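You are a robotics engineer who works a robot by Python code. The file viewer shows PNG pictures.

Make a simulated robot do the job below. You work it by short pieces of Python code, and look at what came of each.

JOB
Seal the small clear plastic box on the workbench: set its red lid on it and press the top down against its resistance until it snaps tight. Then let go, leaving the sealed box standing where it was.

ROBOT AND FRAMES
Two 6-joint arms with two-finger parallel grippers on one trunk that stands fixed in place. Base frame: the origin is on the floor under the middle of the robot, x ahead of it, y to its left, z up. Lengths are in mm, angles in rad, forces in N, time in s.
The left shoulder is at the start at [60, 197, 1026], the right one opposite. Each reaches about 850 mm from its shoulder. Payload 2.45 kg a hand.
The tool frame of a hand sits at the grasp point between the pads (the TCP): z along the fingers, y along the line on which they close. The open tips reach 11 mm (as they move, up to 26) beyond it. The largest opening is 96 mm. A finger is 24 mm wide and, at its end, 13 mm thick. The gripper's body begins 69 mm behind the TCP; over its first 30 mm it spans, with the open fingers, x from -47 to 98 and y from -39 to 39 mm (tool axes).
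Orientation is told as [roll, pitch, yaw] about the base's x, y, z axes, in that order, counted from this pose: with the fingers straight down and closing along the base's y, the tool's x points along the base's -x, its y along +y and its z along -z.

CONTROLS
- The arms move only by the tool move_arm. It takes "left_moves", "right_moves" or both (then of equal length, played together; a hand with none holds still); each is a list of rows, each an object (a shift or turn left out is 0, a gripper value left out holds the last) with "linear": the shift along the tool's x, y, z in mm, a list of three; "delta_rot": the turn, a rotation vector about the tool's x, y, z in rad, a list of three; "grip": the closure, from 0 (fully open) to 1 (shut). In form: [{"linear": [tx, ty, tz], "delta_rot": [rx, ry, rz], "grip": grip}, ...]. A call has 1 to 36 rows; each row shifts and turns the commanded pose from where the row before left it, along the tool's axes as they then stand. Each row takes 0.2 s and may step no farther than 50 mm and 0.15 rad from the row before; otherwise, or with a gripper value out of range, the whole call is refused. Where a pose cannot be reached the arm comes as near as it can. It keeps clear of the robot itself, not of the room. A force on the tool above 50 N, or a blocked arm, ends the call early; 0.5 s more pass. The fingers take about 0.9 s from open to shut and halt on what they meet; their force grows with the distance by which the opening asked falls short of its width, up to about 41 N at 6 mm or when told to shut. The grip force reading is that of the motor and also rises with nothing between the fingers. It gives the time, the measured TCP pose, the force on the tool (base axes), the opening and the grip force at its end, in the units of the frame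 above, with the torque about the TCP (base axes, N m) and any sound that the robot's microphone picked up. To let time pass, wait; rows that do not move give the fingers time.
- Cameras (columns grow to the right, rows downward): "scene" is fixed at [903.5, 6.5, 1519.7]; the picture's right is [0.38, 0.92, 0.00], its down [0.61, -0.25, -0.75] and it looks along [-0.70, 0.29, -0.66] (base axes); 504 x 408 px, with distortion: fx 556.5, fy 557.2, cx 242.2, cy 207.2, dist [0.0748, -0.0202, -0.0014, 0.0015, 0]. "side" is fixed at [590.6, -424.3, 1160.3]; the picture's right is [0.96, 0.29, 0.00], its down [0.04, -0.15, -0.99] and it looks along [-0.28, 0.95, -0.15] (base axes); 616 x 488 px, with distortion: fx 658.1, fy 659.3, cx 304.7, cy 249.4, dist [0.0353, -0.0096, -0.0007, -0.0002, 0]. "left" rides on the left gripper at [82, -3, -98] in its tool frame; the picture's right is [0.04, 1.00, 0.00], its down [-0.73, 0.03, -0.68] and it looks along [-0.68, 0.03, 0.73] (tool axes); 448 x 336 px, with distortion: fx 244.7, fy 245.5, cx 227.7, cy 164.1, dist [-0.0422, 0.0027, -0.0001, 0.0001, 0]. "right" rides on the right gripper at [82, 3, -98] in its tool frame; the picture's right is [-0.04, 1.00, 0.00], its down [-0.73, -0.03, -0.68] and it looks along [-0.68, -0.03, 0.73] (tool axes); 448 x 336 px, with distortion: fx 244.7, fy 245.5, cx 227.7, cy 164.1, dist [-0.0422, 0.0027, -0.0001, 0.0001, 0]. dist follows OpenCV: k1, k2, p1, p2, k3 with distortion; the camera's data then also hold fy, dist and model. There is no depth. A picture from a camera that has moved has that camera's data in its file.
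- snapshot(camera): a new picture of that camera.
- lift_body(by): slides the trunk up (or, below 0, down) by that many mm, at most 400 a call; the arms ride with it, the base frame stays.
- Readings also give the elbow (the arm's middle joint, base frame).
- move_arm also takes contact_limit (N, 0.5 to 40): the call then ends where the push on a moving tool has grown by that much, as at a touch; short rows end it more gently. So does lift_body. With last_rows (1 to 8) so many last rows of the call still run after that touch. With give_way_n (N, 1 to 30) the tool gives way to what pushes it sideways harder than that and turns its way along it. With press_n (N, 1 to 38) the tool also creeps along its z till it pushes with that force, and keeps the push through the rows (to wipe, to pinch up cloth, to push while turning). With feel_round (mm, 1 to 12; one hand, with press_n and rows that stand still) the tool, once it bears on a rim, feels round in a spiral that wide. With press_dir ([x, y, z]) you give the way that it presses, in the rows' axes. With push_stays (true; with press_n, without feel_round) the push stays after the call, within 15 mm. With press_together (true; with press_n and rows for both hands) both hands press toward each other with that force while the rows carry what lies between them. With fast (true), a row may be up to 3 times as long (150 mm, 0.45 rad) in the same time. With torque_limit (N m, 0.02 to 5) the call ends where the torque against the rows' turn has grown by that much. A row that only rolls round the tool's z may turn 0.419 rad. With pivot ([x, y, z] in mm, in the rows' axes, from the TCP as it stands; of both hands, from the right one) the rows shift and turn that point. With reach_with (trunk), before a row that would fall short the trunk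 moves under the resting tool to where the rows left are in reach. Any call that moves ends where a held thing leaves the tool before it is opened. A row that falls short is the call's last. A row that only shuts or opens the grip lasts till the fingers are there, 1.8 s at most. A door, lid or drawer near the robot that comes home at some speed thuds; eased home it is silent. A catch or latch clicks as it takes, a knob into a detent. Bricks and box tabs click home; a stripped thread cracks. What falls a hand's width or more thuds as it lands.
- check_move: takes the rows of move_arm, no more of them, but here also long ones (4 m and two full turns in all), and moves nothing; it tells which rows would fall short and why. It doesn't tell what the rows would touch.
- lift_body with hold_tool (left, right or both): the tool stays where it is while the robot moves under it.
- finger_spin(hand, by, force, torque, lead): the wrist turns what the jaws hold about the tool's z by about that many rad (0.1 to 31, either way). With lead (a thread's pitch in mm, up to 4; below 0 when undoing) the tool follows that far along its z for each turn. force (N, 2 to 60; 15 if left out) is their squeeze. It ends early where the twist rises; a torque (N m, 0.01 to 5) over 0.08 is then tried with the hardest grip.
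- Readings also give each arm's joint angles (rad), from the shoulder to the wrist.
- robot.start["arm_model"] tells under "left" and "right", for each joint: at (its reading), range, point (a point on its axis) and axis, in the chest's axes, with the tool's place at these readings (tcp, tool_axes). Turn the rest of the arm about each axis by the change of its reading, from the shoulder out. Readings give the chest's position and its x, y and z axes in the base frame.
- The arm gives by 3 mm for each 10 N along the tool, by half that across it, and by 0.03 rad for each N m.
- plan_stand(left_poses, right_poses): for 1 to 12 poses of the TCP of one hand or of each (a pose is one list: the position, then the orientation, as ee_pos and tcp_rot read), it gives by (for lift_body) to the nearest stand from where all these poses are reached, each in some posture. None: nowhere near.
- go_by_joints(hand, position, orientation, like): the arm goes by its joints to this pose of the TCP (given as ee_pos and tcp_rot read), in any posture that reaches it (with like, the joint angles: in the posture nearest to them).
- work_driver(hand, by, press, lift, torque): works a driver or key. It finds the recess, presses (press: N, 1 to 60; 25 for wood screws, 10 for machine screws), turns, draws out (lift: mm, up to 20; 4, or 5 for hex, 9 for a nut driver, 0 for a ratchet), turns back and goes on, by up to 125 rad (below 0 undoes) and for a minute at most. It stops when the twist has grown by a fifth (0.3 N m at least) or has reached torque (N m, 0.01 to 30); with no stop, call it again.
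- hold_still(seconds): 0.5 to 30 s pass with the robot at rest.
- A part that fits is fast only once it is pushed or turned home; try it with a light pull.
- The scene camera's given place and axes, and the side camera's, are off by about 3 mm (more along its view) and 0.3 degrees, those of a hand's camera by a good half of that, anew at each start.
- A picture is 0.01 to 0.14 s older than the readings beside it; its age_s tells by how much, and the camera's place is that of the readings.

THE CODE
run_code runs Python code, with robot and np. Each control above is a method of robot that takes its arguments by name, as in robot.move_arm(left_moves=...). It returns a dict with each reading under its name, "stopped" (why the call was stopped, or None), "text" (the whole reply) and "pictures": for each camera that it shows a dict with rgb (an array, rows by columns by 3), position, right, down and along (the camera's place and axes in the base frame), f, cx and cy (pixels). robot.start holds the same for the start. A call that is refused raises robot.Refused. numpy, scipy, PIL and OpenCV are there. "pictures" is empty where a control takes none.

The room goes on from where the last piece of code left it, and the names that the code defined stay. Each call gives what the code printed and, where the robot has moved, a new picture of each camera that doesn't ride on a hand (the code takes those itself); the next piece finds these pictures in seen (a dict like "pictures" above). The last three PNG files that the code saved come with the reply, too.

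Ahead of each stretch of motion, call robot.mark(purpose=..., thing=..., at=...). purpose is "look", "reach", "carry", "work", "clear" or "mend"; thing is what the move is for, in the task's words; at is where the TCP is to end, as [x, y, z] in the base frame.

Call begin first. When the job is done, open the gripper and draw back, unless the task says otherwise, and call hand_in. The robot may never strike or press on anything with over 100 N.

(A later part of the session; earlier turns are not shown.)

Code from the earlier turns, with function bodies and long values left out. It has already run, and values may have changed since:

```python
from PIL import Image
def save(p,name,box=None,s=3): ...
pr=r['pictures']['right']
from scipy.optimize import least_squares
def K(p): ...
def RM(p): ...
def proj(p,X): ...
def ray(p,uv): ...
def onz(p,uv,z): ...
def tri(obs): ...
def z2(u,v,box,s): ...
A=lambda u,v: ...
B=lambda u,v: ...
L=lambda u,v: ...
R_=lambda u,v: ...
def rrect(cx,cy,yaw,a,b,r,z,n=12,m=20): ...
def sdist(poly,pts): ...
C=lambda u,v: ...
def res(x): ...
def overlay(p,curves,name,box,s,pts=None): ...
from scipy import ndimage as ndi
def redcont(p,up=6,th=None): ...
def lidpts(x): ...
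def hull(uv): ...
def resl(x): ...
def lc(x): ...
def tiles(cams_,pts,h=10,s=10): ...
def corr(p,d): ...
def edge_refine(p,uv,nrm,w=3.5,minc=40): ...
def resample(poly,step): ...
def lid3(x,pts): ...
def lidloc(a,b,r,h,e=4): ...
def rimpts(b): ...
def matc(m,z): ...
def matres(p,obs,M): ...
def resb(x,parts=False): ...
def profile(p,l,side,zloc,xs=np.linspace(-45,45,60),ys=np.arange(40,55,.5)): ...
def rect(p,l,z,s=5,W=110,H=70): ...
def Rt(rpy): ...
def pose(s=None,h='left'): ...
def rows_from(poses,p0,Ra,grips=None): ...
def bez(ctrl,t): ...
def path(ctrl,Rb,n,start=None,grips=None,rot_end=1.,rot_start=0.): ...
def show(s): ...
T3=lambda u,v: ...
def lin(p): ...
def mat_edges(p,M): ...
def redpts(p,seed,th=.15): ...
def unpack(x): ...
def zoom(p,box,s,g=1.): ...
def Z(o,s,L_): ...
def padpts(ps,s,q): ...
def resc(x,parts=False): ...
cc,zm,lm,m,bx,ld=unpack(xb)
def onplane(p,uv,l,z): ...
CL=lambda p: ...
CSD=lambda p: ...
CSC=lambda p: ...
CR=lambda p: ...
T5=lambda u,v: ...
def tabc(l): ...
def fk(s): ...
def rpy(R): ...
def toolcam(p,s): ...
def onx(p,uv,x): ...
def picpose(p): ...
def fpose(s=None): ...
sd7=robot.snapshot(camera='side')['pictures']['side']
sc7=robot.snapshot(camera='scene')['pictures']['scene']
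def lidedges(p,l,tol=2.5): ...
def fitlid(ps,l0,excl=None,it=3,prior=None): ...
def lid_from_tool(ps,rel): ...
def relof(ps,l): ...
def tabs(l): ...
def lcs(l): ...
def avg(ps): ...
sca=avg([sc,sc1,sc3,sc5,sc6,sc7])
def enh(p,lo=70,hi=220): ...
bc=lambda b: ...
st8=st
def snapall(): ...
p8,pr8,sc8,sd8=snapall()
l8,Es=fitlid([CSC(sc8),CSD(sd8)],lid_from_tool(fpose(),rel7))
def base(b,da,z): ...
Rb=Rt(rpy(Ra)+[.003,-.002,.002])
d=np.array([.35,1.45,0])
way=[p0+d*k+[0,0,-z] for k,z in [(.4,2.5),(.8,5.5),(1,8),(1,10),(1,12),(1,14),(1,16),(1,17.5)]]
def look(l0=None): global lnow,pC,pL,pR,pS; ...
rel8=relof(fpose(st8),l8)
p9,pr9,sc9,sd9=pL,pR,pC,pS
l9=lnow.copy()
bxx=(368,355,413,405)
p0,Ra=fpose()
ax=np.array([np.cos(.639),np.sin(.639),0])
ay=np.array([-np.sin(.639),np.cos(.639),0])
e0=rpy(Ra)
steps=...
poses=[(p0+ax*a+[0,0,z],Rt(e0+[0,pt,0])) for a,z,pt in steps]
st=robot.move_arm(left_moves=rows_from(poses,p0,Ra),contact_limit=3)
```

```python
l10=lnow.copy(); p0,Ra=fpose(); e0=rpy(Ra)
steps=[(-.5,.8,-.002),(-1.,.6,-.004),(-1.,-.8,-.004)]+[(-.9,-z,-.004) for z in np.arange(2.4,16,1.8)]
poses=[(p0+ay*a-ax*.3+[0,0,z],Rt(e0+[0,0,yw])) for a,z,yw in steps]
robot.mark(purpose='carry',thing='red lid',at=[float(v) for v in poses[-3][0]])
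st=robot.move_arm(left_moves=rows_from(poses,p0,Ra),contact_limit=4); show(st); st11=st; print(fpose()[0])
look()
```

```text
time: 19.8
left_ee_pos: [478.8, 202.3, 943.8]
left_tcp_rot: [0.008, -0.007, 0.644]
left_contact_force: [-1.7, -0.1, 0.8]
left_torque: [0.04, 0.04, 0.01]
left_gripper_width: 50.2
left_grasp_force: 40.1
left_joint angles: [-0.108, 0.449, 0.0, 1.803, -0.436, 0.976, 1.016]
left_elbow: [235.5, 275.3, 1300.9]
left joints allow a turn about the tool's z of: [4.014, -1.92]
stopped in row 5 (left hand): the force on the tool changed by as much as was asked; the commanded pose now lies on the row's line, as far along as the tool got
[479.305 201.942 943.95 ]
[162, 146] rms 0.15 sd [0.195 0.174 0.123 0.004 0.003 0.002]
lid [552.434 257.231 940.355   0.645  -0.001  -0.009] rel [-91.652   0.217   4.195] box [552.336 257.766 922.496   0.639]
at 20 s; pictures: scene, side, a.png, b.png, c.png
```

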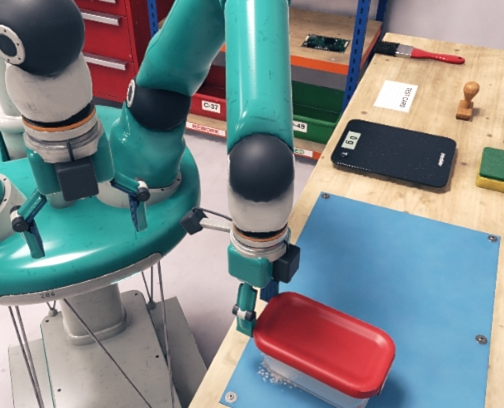

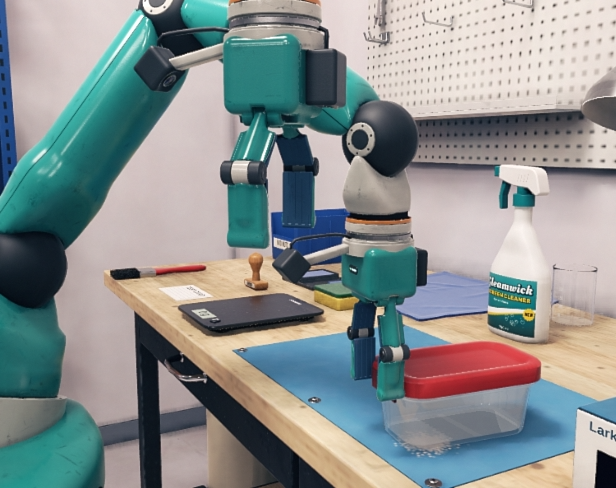

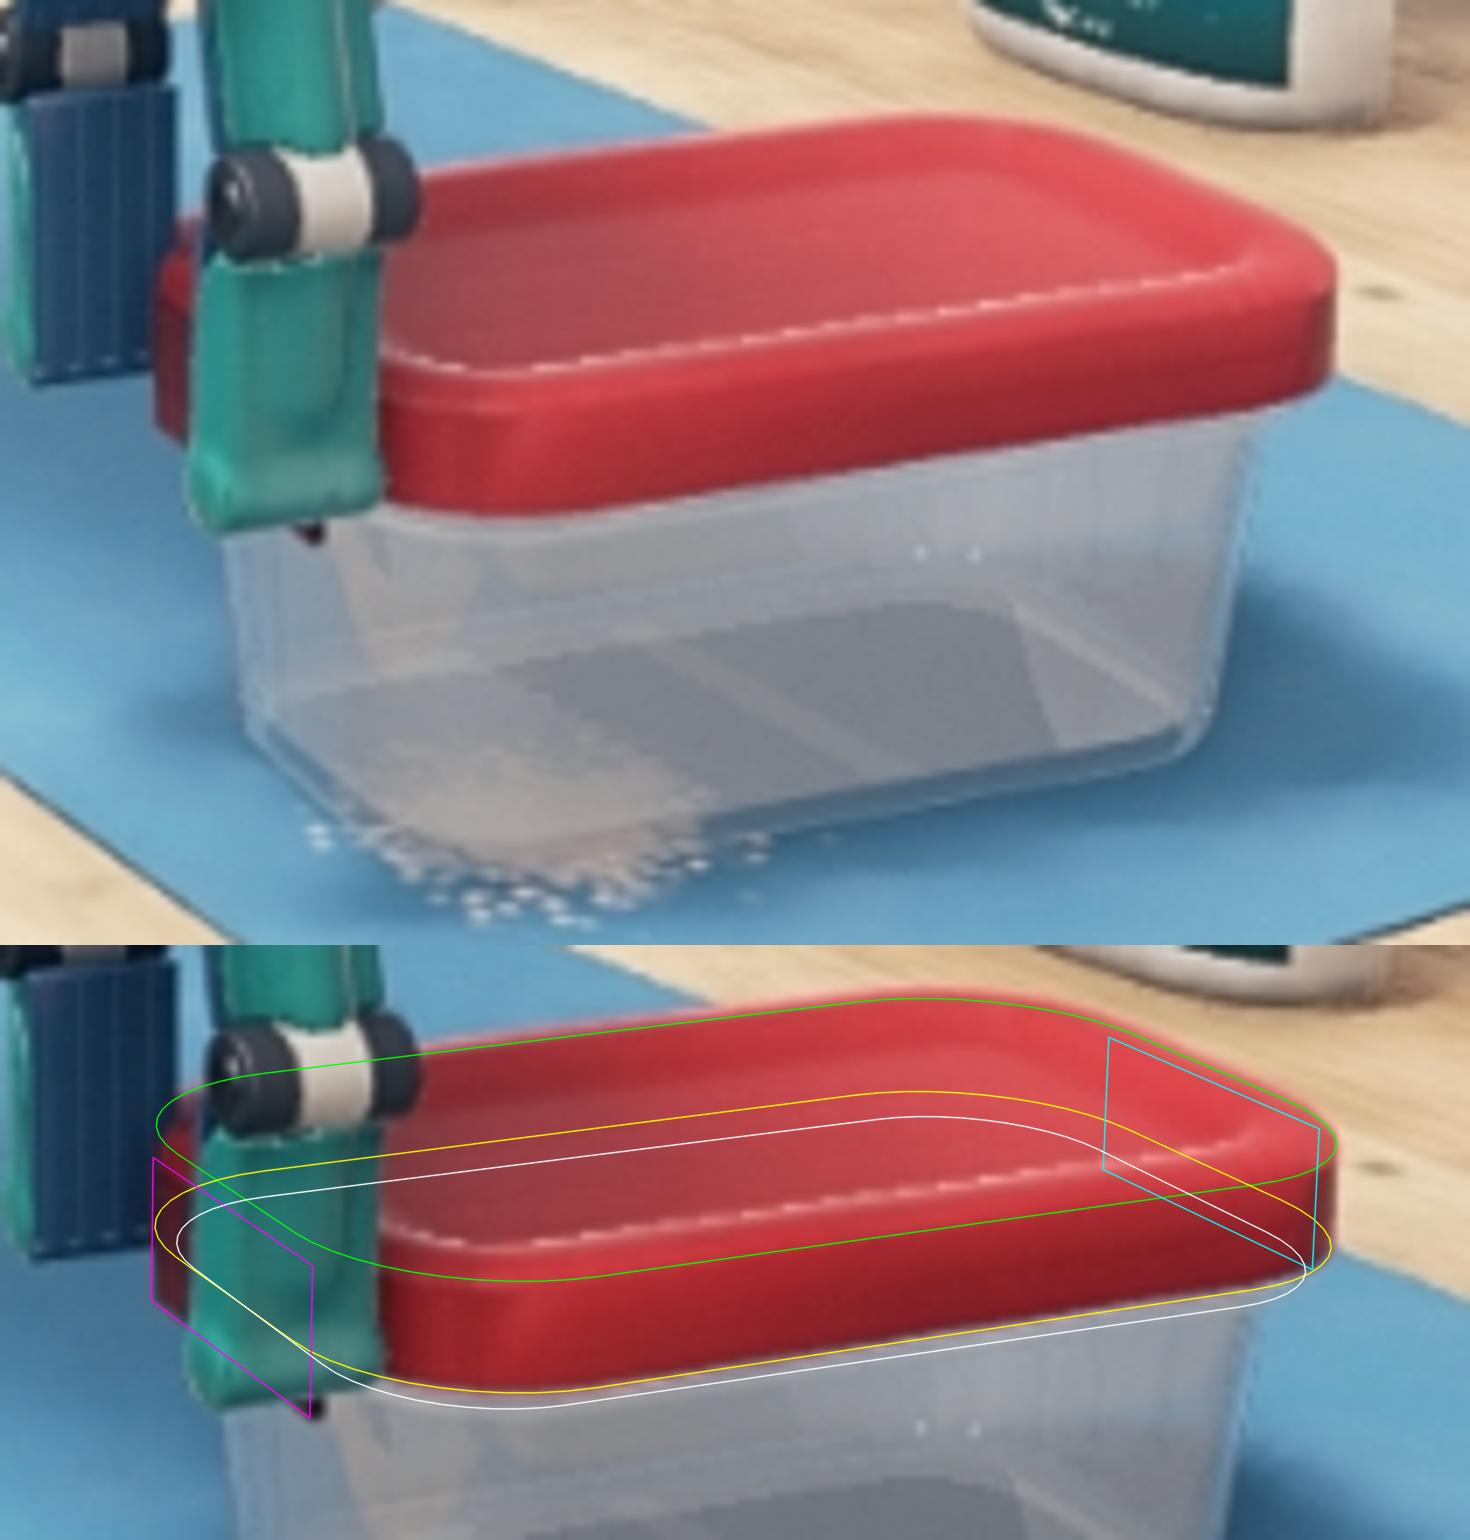

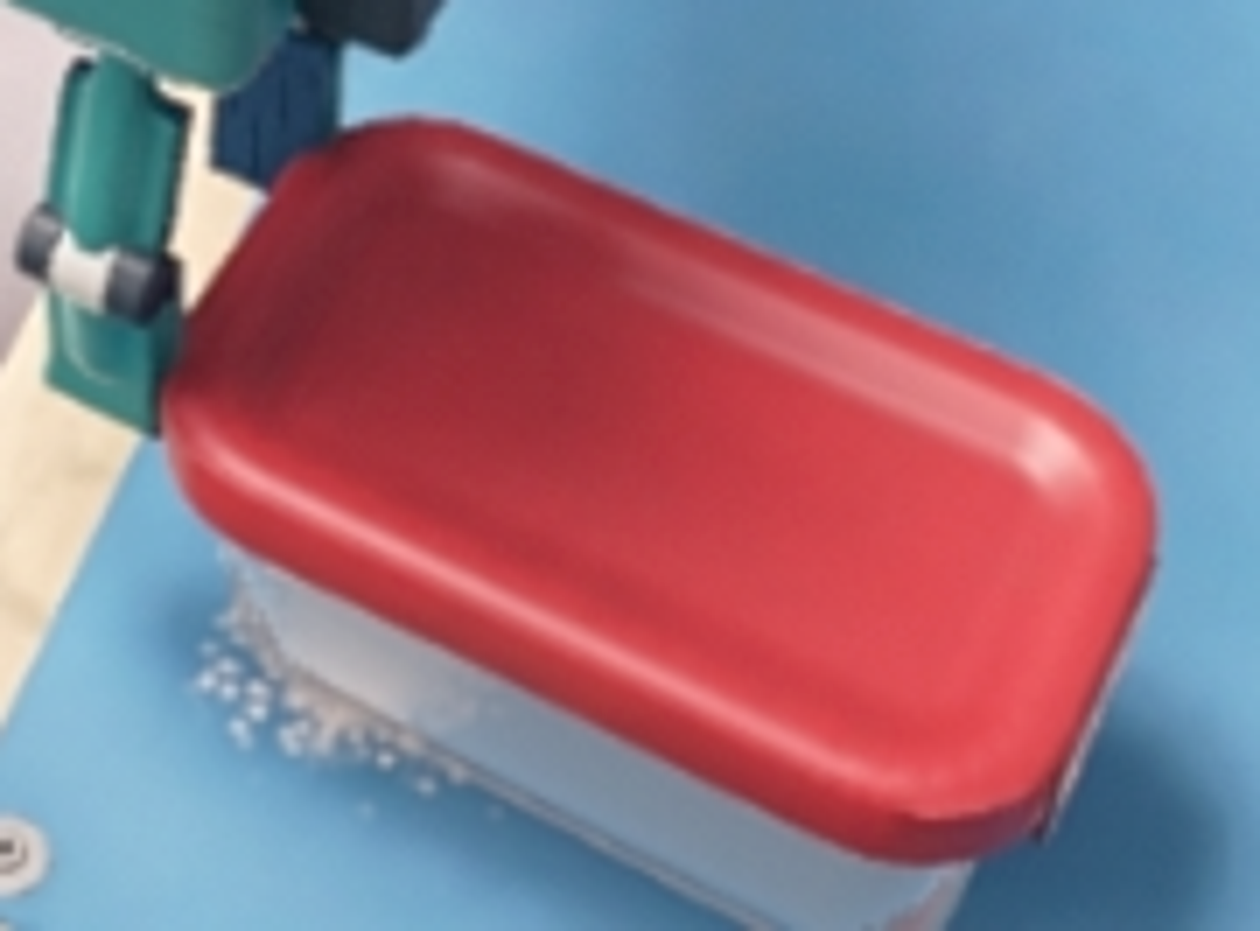

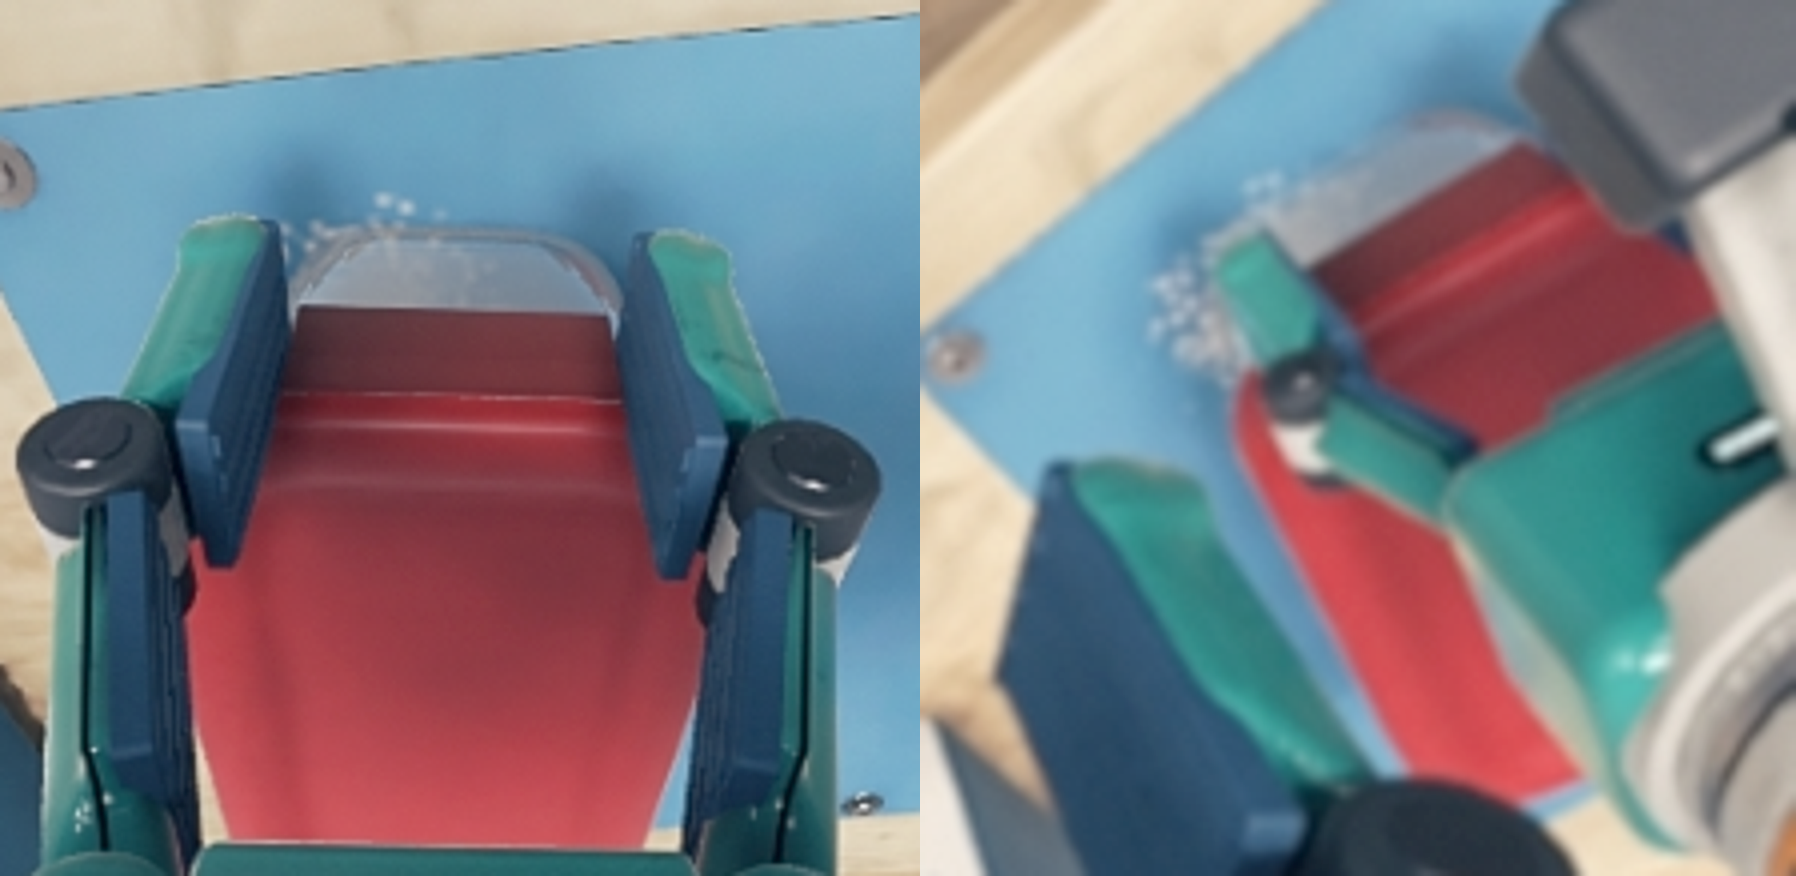

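```python
l11=lnow.copy(); p11=pL
def rimE(p,b):
    q,n=resample(hull(proj(p,rimpts(b))),2.); return edge_refine(lin(p),q,n,3,14)[:,:2]
Ec=rimE(CSC(sca),bx); Es_=rimE(CSD(sd7),bx); Er=rimE(CR(pr),bx)
bl=[bx[0],bx[1],bx[6],bx[2],0,0]
Q=onplane(CSC(sca),Ec,bl,-.5); Ec=Ec[Q[:,1]>-33]
Q=onplane(CSD(sd7),Es_,bl,-.5); Es_=Es_[(Q[:,1]>20)&(Q[:,0]<50)]
Q=onplane(CR(pr),Er,bl,-.5); Er=Er[Q[:,0]>-68]
f=lambda b:np.concatenate([sdist(hull(proj(p,rimpts(b))),E) for p,E in [(CSC(sca),Ec),(CSD(sd7),Es_),(CR(pr),Er)]])
o=least_squares(f,bx,loss='cauchy',f_scale=.5,x_scale='jac'); print(len(Ec),len(Es_),len(Er),o.x,np.median(abs(f(o.x))))
for nm,p,E in [('sc',CSC(sca),Ec),('pr',CR(pr),Er)]:
    o2=least_squares(lambda b:sdist(hull(proj(p,rimpts(np.r_[b,o.x[6]]))),E),bx[:6],loss='cauchy',f_scale=.5,x_scale='jac'); print(nm,o2.x)
# edge directions in the hand camera
def hedge(p,us,v0,sl,w=2.2):
    g=p['rgb'].astype(float)@[.3,.59,.11]; out=[]
    for u in us:
        vv=v0+sl*(u-225)+np.arange(-w,w,.05); c=ndi.map_coordinates(g,[vv,np.full(len(vv),u)],order=3); out.append((u,vv[np.abs(np.gradient(c)).argmax()]))
    return np.array(out)
for nm,p,v0,z,us in [('rim8',p8,122,918.5,range(198,252)),('tab8',p8,127,932,range(190,258)),('base8',p8,97.5,862,range(208,242)),('base11',p11,106.5,862,range(206,243)),('tab11',p11,127,913.5,range(190,258))]:
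    E=hedge(p,us,v0,.028,1.8); X=onz(CL(p),E,z); k=np.polyfit((X-X[0])@ay,(X-X[0])@ax,1)[0]; print(nm,round(.639-k,4),((X.mean(0)-[bx[0],bx[1],z])@ax).round(2),rpy(picpose(p)[1]))
Image.fromarray(rect(CL(p11),bl,-59,s=8,W=100,H=50)[:,:700]).save('a.png')
Image.fromarray(rect(CL(p11),bl,-9,s=8,W=100,H=50)[:,:700]).save('b.png')
```

```text
107 51 103 [551.905 257.166   0.643  80.835  44.275  25.071 922.925] 0.14456835074318672
sc [551.41  257.895   0.638  80.952  43.47   24.794]
pr [552.977 257.938   0.644  78.169  44.243  21.151]
rim8 0.6483 -79.1 [0.    0.002 0.64 ]
tab8 0.6459 -84.17 [0.    0.002 0.64 ]
base8 0.6326 -68.47 [0.    0.002 0.64 ]
base11 0.5957 -69.73 [ 0.006 -0.005  0.643]
tab11 0.642 -85.35 [ 0.006 -0.005  0.643]
at 20 s; pictures: a.png, b.png
```

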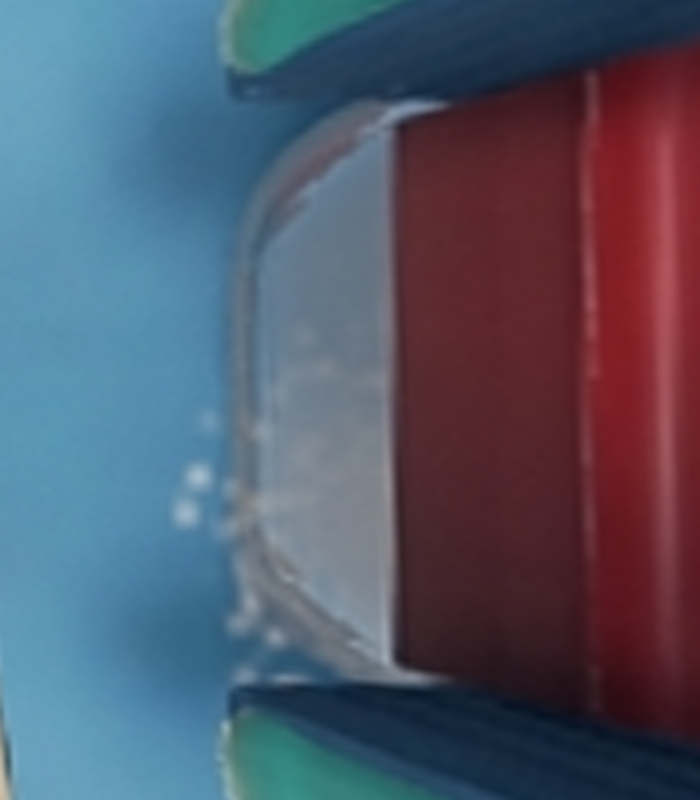

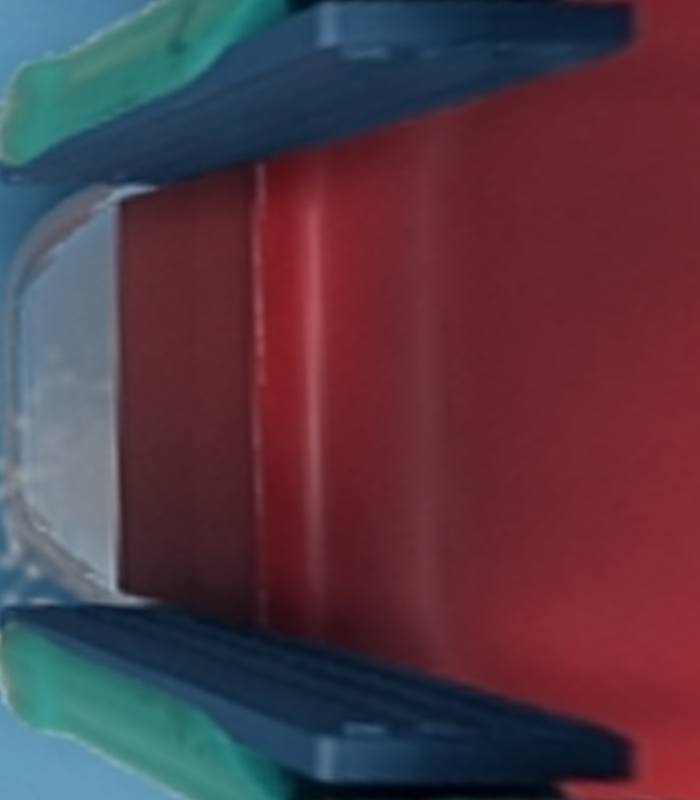

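```python
bc_=np.array([552.1,257.5])
p0,Ra=fpose()
robot.mark(purpose='clear',thing='red lid',at=[float(v) for v in p0])
st=robot.move_arm(left_moves=[{'linear':[.2,.4,0]},{'grip':.37}]); print(st['stopped'],st['left_gripper_width'])
p0,Ra=fpose(); tgt=np.r_[bc_,973.]; Rb=Rt([0,0,.641])
ctrl=[p0-ax*12+[0,0,45],p0+ax*5+[0,0,58],tgt+[0,0,26],tgt]
n=11
for i in range(1,n+1):
    u=i/n; q=bez([p0]+ctrl,u*u*(3-2*u)); print(i,round((q-p0)@ax,1),round(q[2],1),end=' | ')
robot.mark(purpose='reach',thing='top of the red lid',at=[float(v) for v in tgt])
st=robot.move_arm(left_moves=path(ctrl,Rb,n,start=(p0,Ra),grips=[None]*4+[.6,.8,1,1,1,1,1])); show(st); print(fpose()[0])
look(l11)
```

```text
None 60.8
1 -1.0 948.4 | 2 -2.8 958.6 | 3 -2.2 971.2 | 4 4.1 982.6 | 5 18.0 990.6 | 6 38.2 993.8 | 7 60.0 992.5 | 8 77.9 987.6 | 9 88.1 981.0 | 10 91.3 975.3 | 11 91.6 973.0 | time: 22.9
left_ee_pos: [554.2, 260.2, 973.3]
left_tcp_rot: [-0.002, 0.005, 0.643]
left_contact_force: [0.1, 0.9, -0.1]
left_torque: [0.01, 0.01, 0.0]
left_gripper_width: 0.0
left_grasp_force: 32.8
left_joint angles: [0.002, 0.593, 0.0, 1.367, -0.374, 1.21, 0.778]
left_elbow: [276.9, 285.8, 1269.1]
left joints allow a turn about the tool's z of: [3.665, -2.094]
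[553.618 259.901 973.177]
[166, 167] rms 0.18 sd [0.154 0.172 0.112 0.004 0.002 0.002]
lid [552.029 256.797 935.092   0.636  -0.044   0.039] rel [ 2.948 -1.534 38.099] box [552.336 257.766 922.496   0.639]
at 23 s; pictures: scene, side, a.png, b.png, c.png
```

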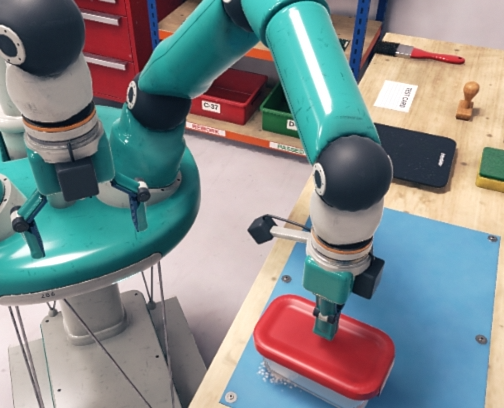

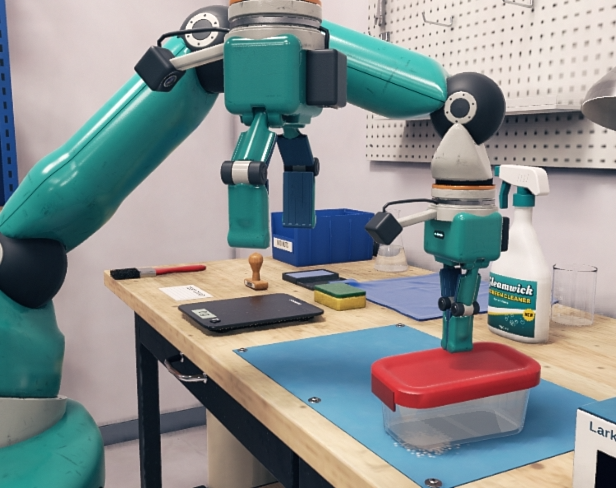

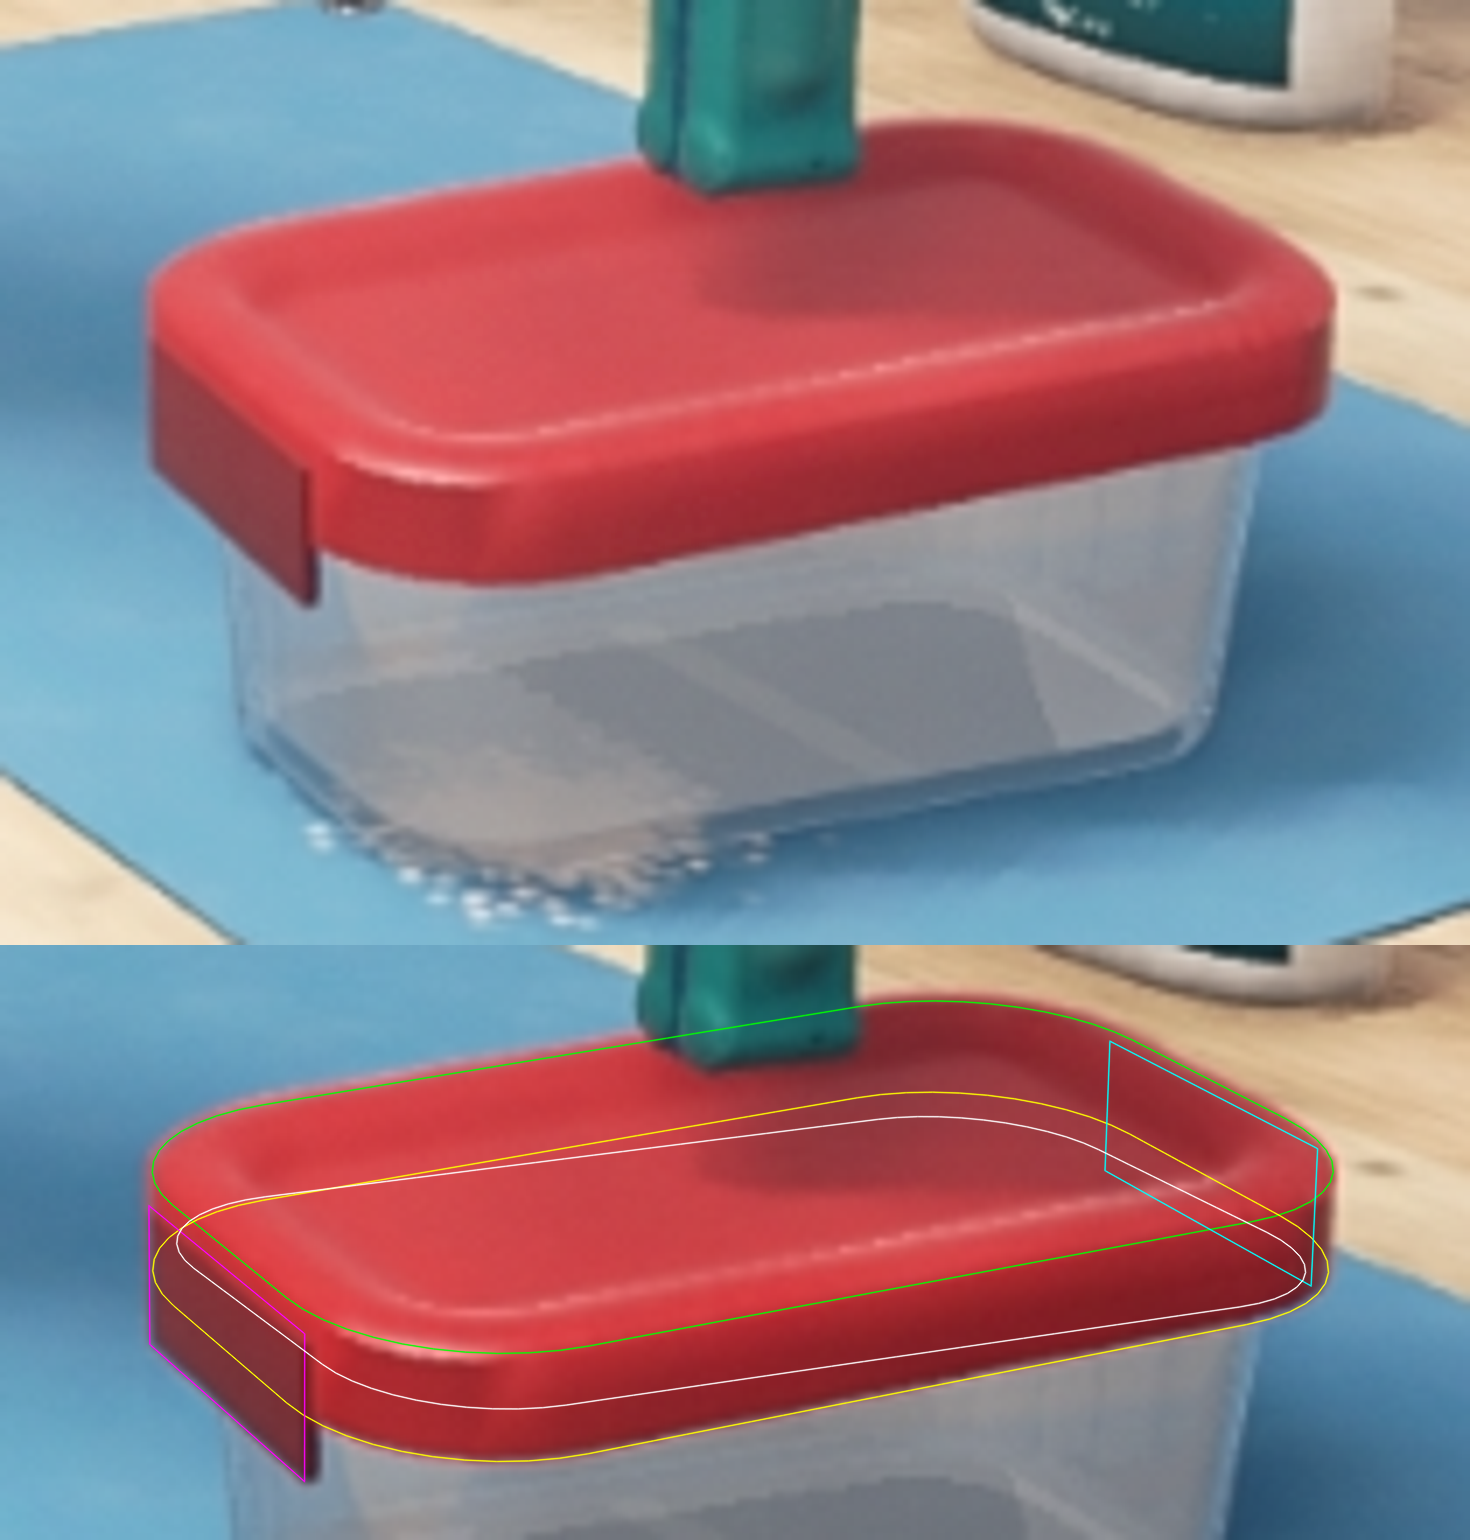

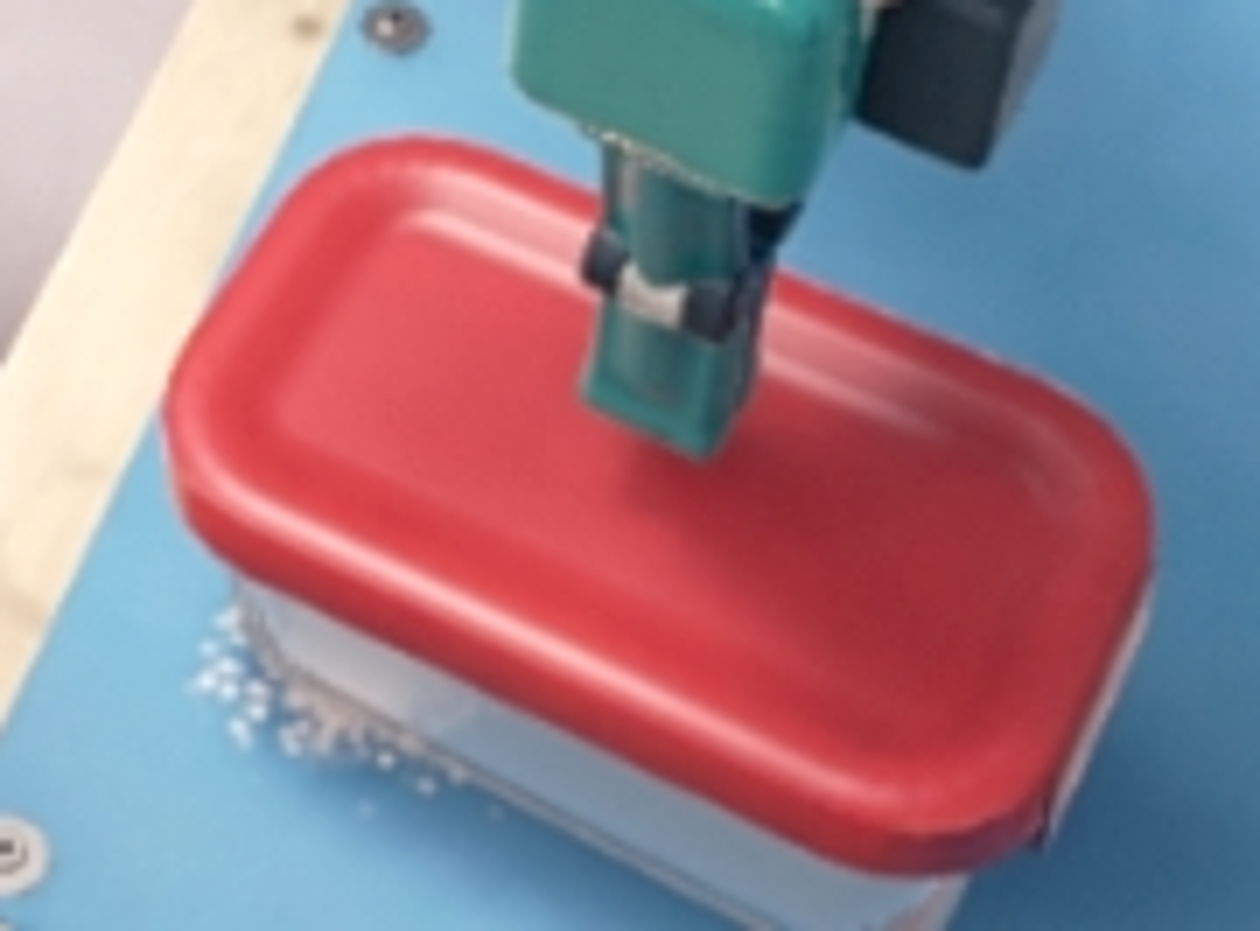

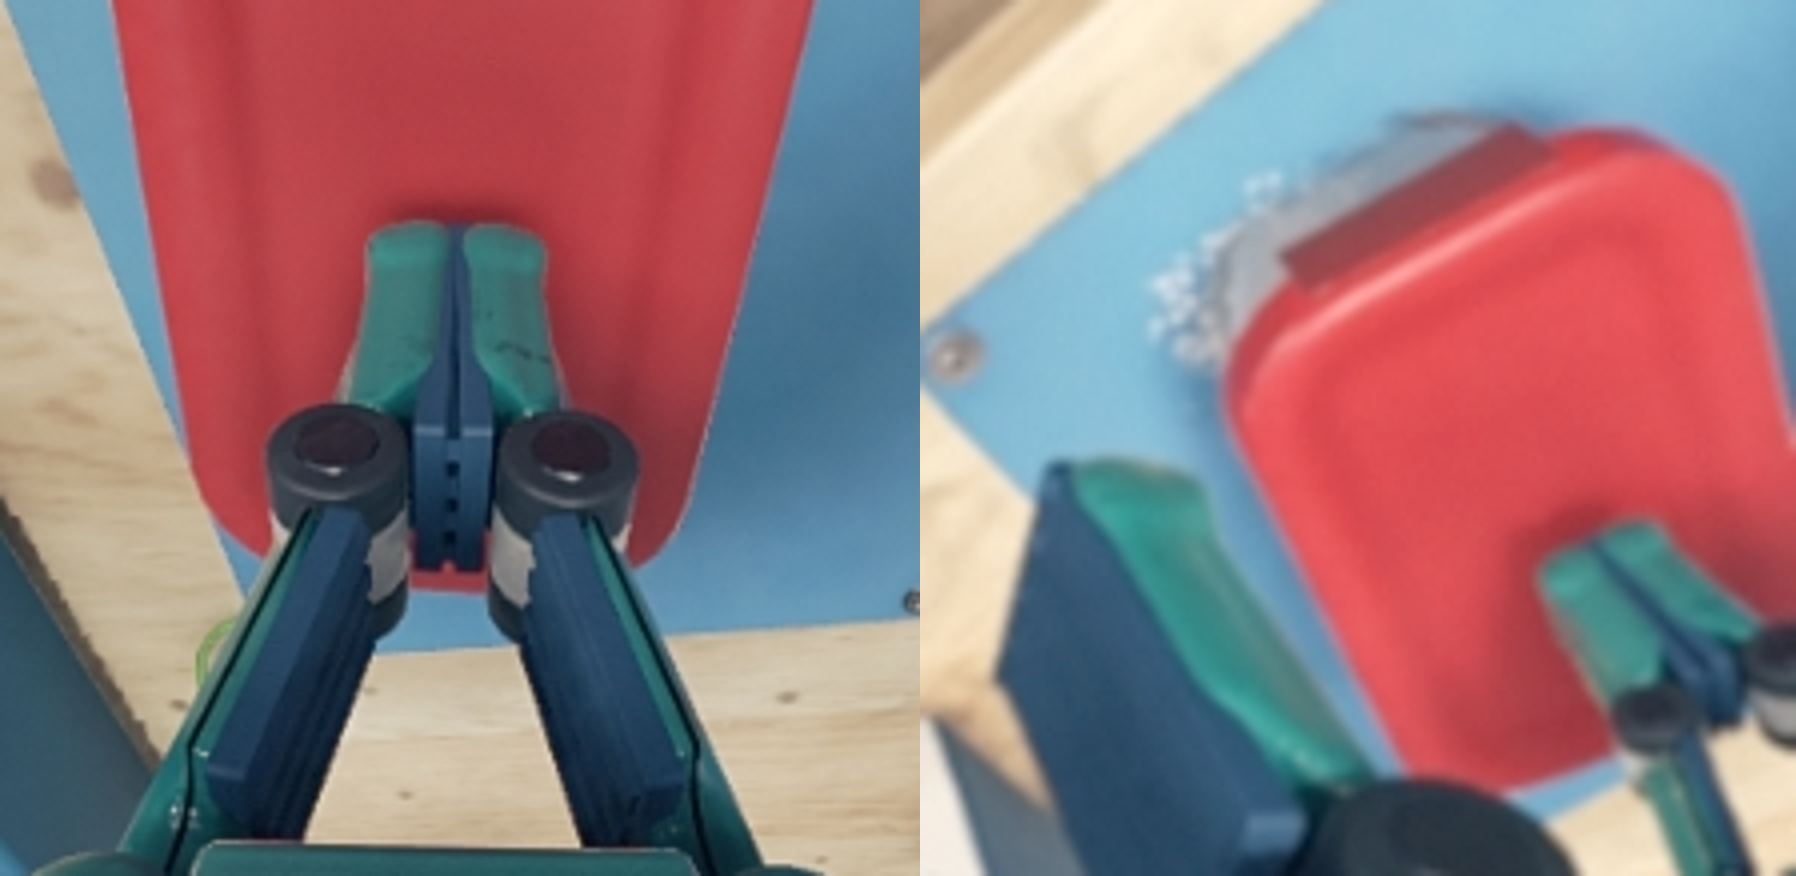

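```python
l12=lnow.copy(); p0,Ra=fpose(); dg=(ax+ay)/np.sqrt(2)
robot.mark(purpose='work',thing='top of the red lid',at=[float(v) for v in p0+dg*4+[0,0,-18]])
poses=[(p0+dg*a+[0,0,-z],Ra) for a,z in [(.6,3.5),(1.2,7),(1.7,9.5),(2.2,11.3),(2.7,12.8),(3.2,14.3),(3.7,15.8),(4.1,17.3),(4.4,18.8),(4.6,20.3),(4.8,21.8),(5,23.3)]]
st=robot.move_arm(left_moves=rows_from(poses,p0,Ra),contact_limit=12); show(st); print(fpose()[0])
look(l12)
```

```text
time: 25.6
left_ee_pos: [551.3, 264.0, 951.9]
left_tcp_rot: [-0.001, 0.001, 0.642]
left_contact_force: [-0.6, -0.4, 1.5]
left_torque: [0.01, -0.07, 0.03]
left_gripper_width: 0.0
left_grasp_force: 34.4
left_joint angles: [0.024, 0.604, 0.0, 1.417, -0.384, 1.143, 0.782]
left_elbow: [279.4, 288.7, 1263.3]
left joints allow a turn about the tool's z of: [3.665, -2.094]
[551.617 262.994 951.652]
[152, 164] rms 0.17 sd [0.155 0.172 0.109 0.004 0.002 0.002]
lid [552.037 258.092 931.748   0.641   0.004  -0.011] rel [ 2.561 -4.165 19.911] box [552.336 257.766 922.496   0.639]
at 26 s; pictures: scene, side, a.png, b.png, c.png
```

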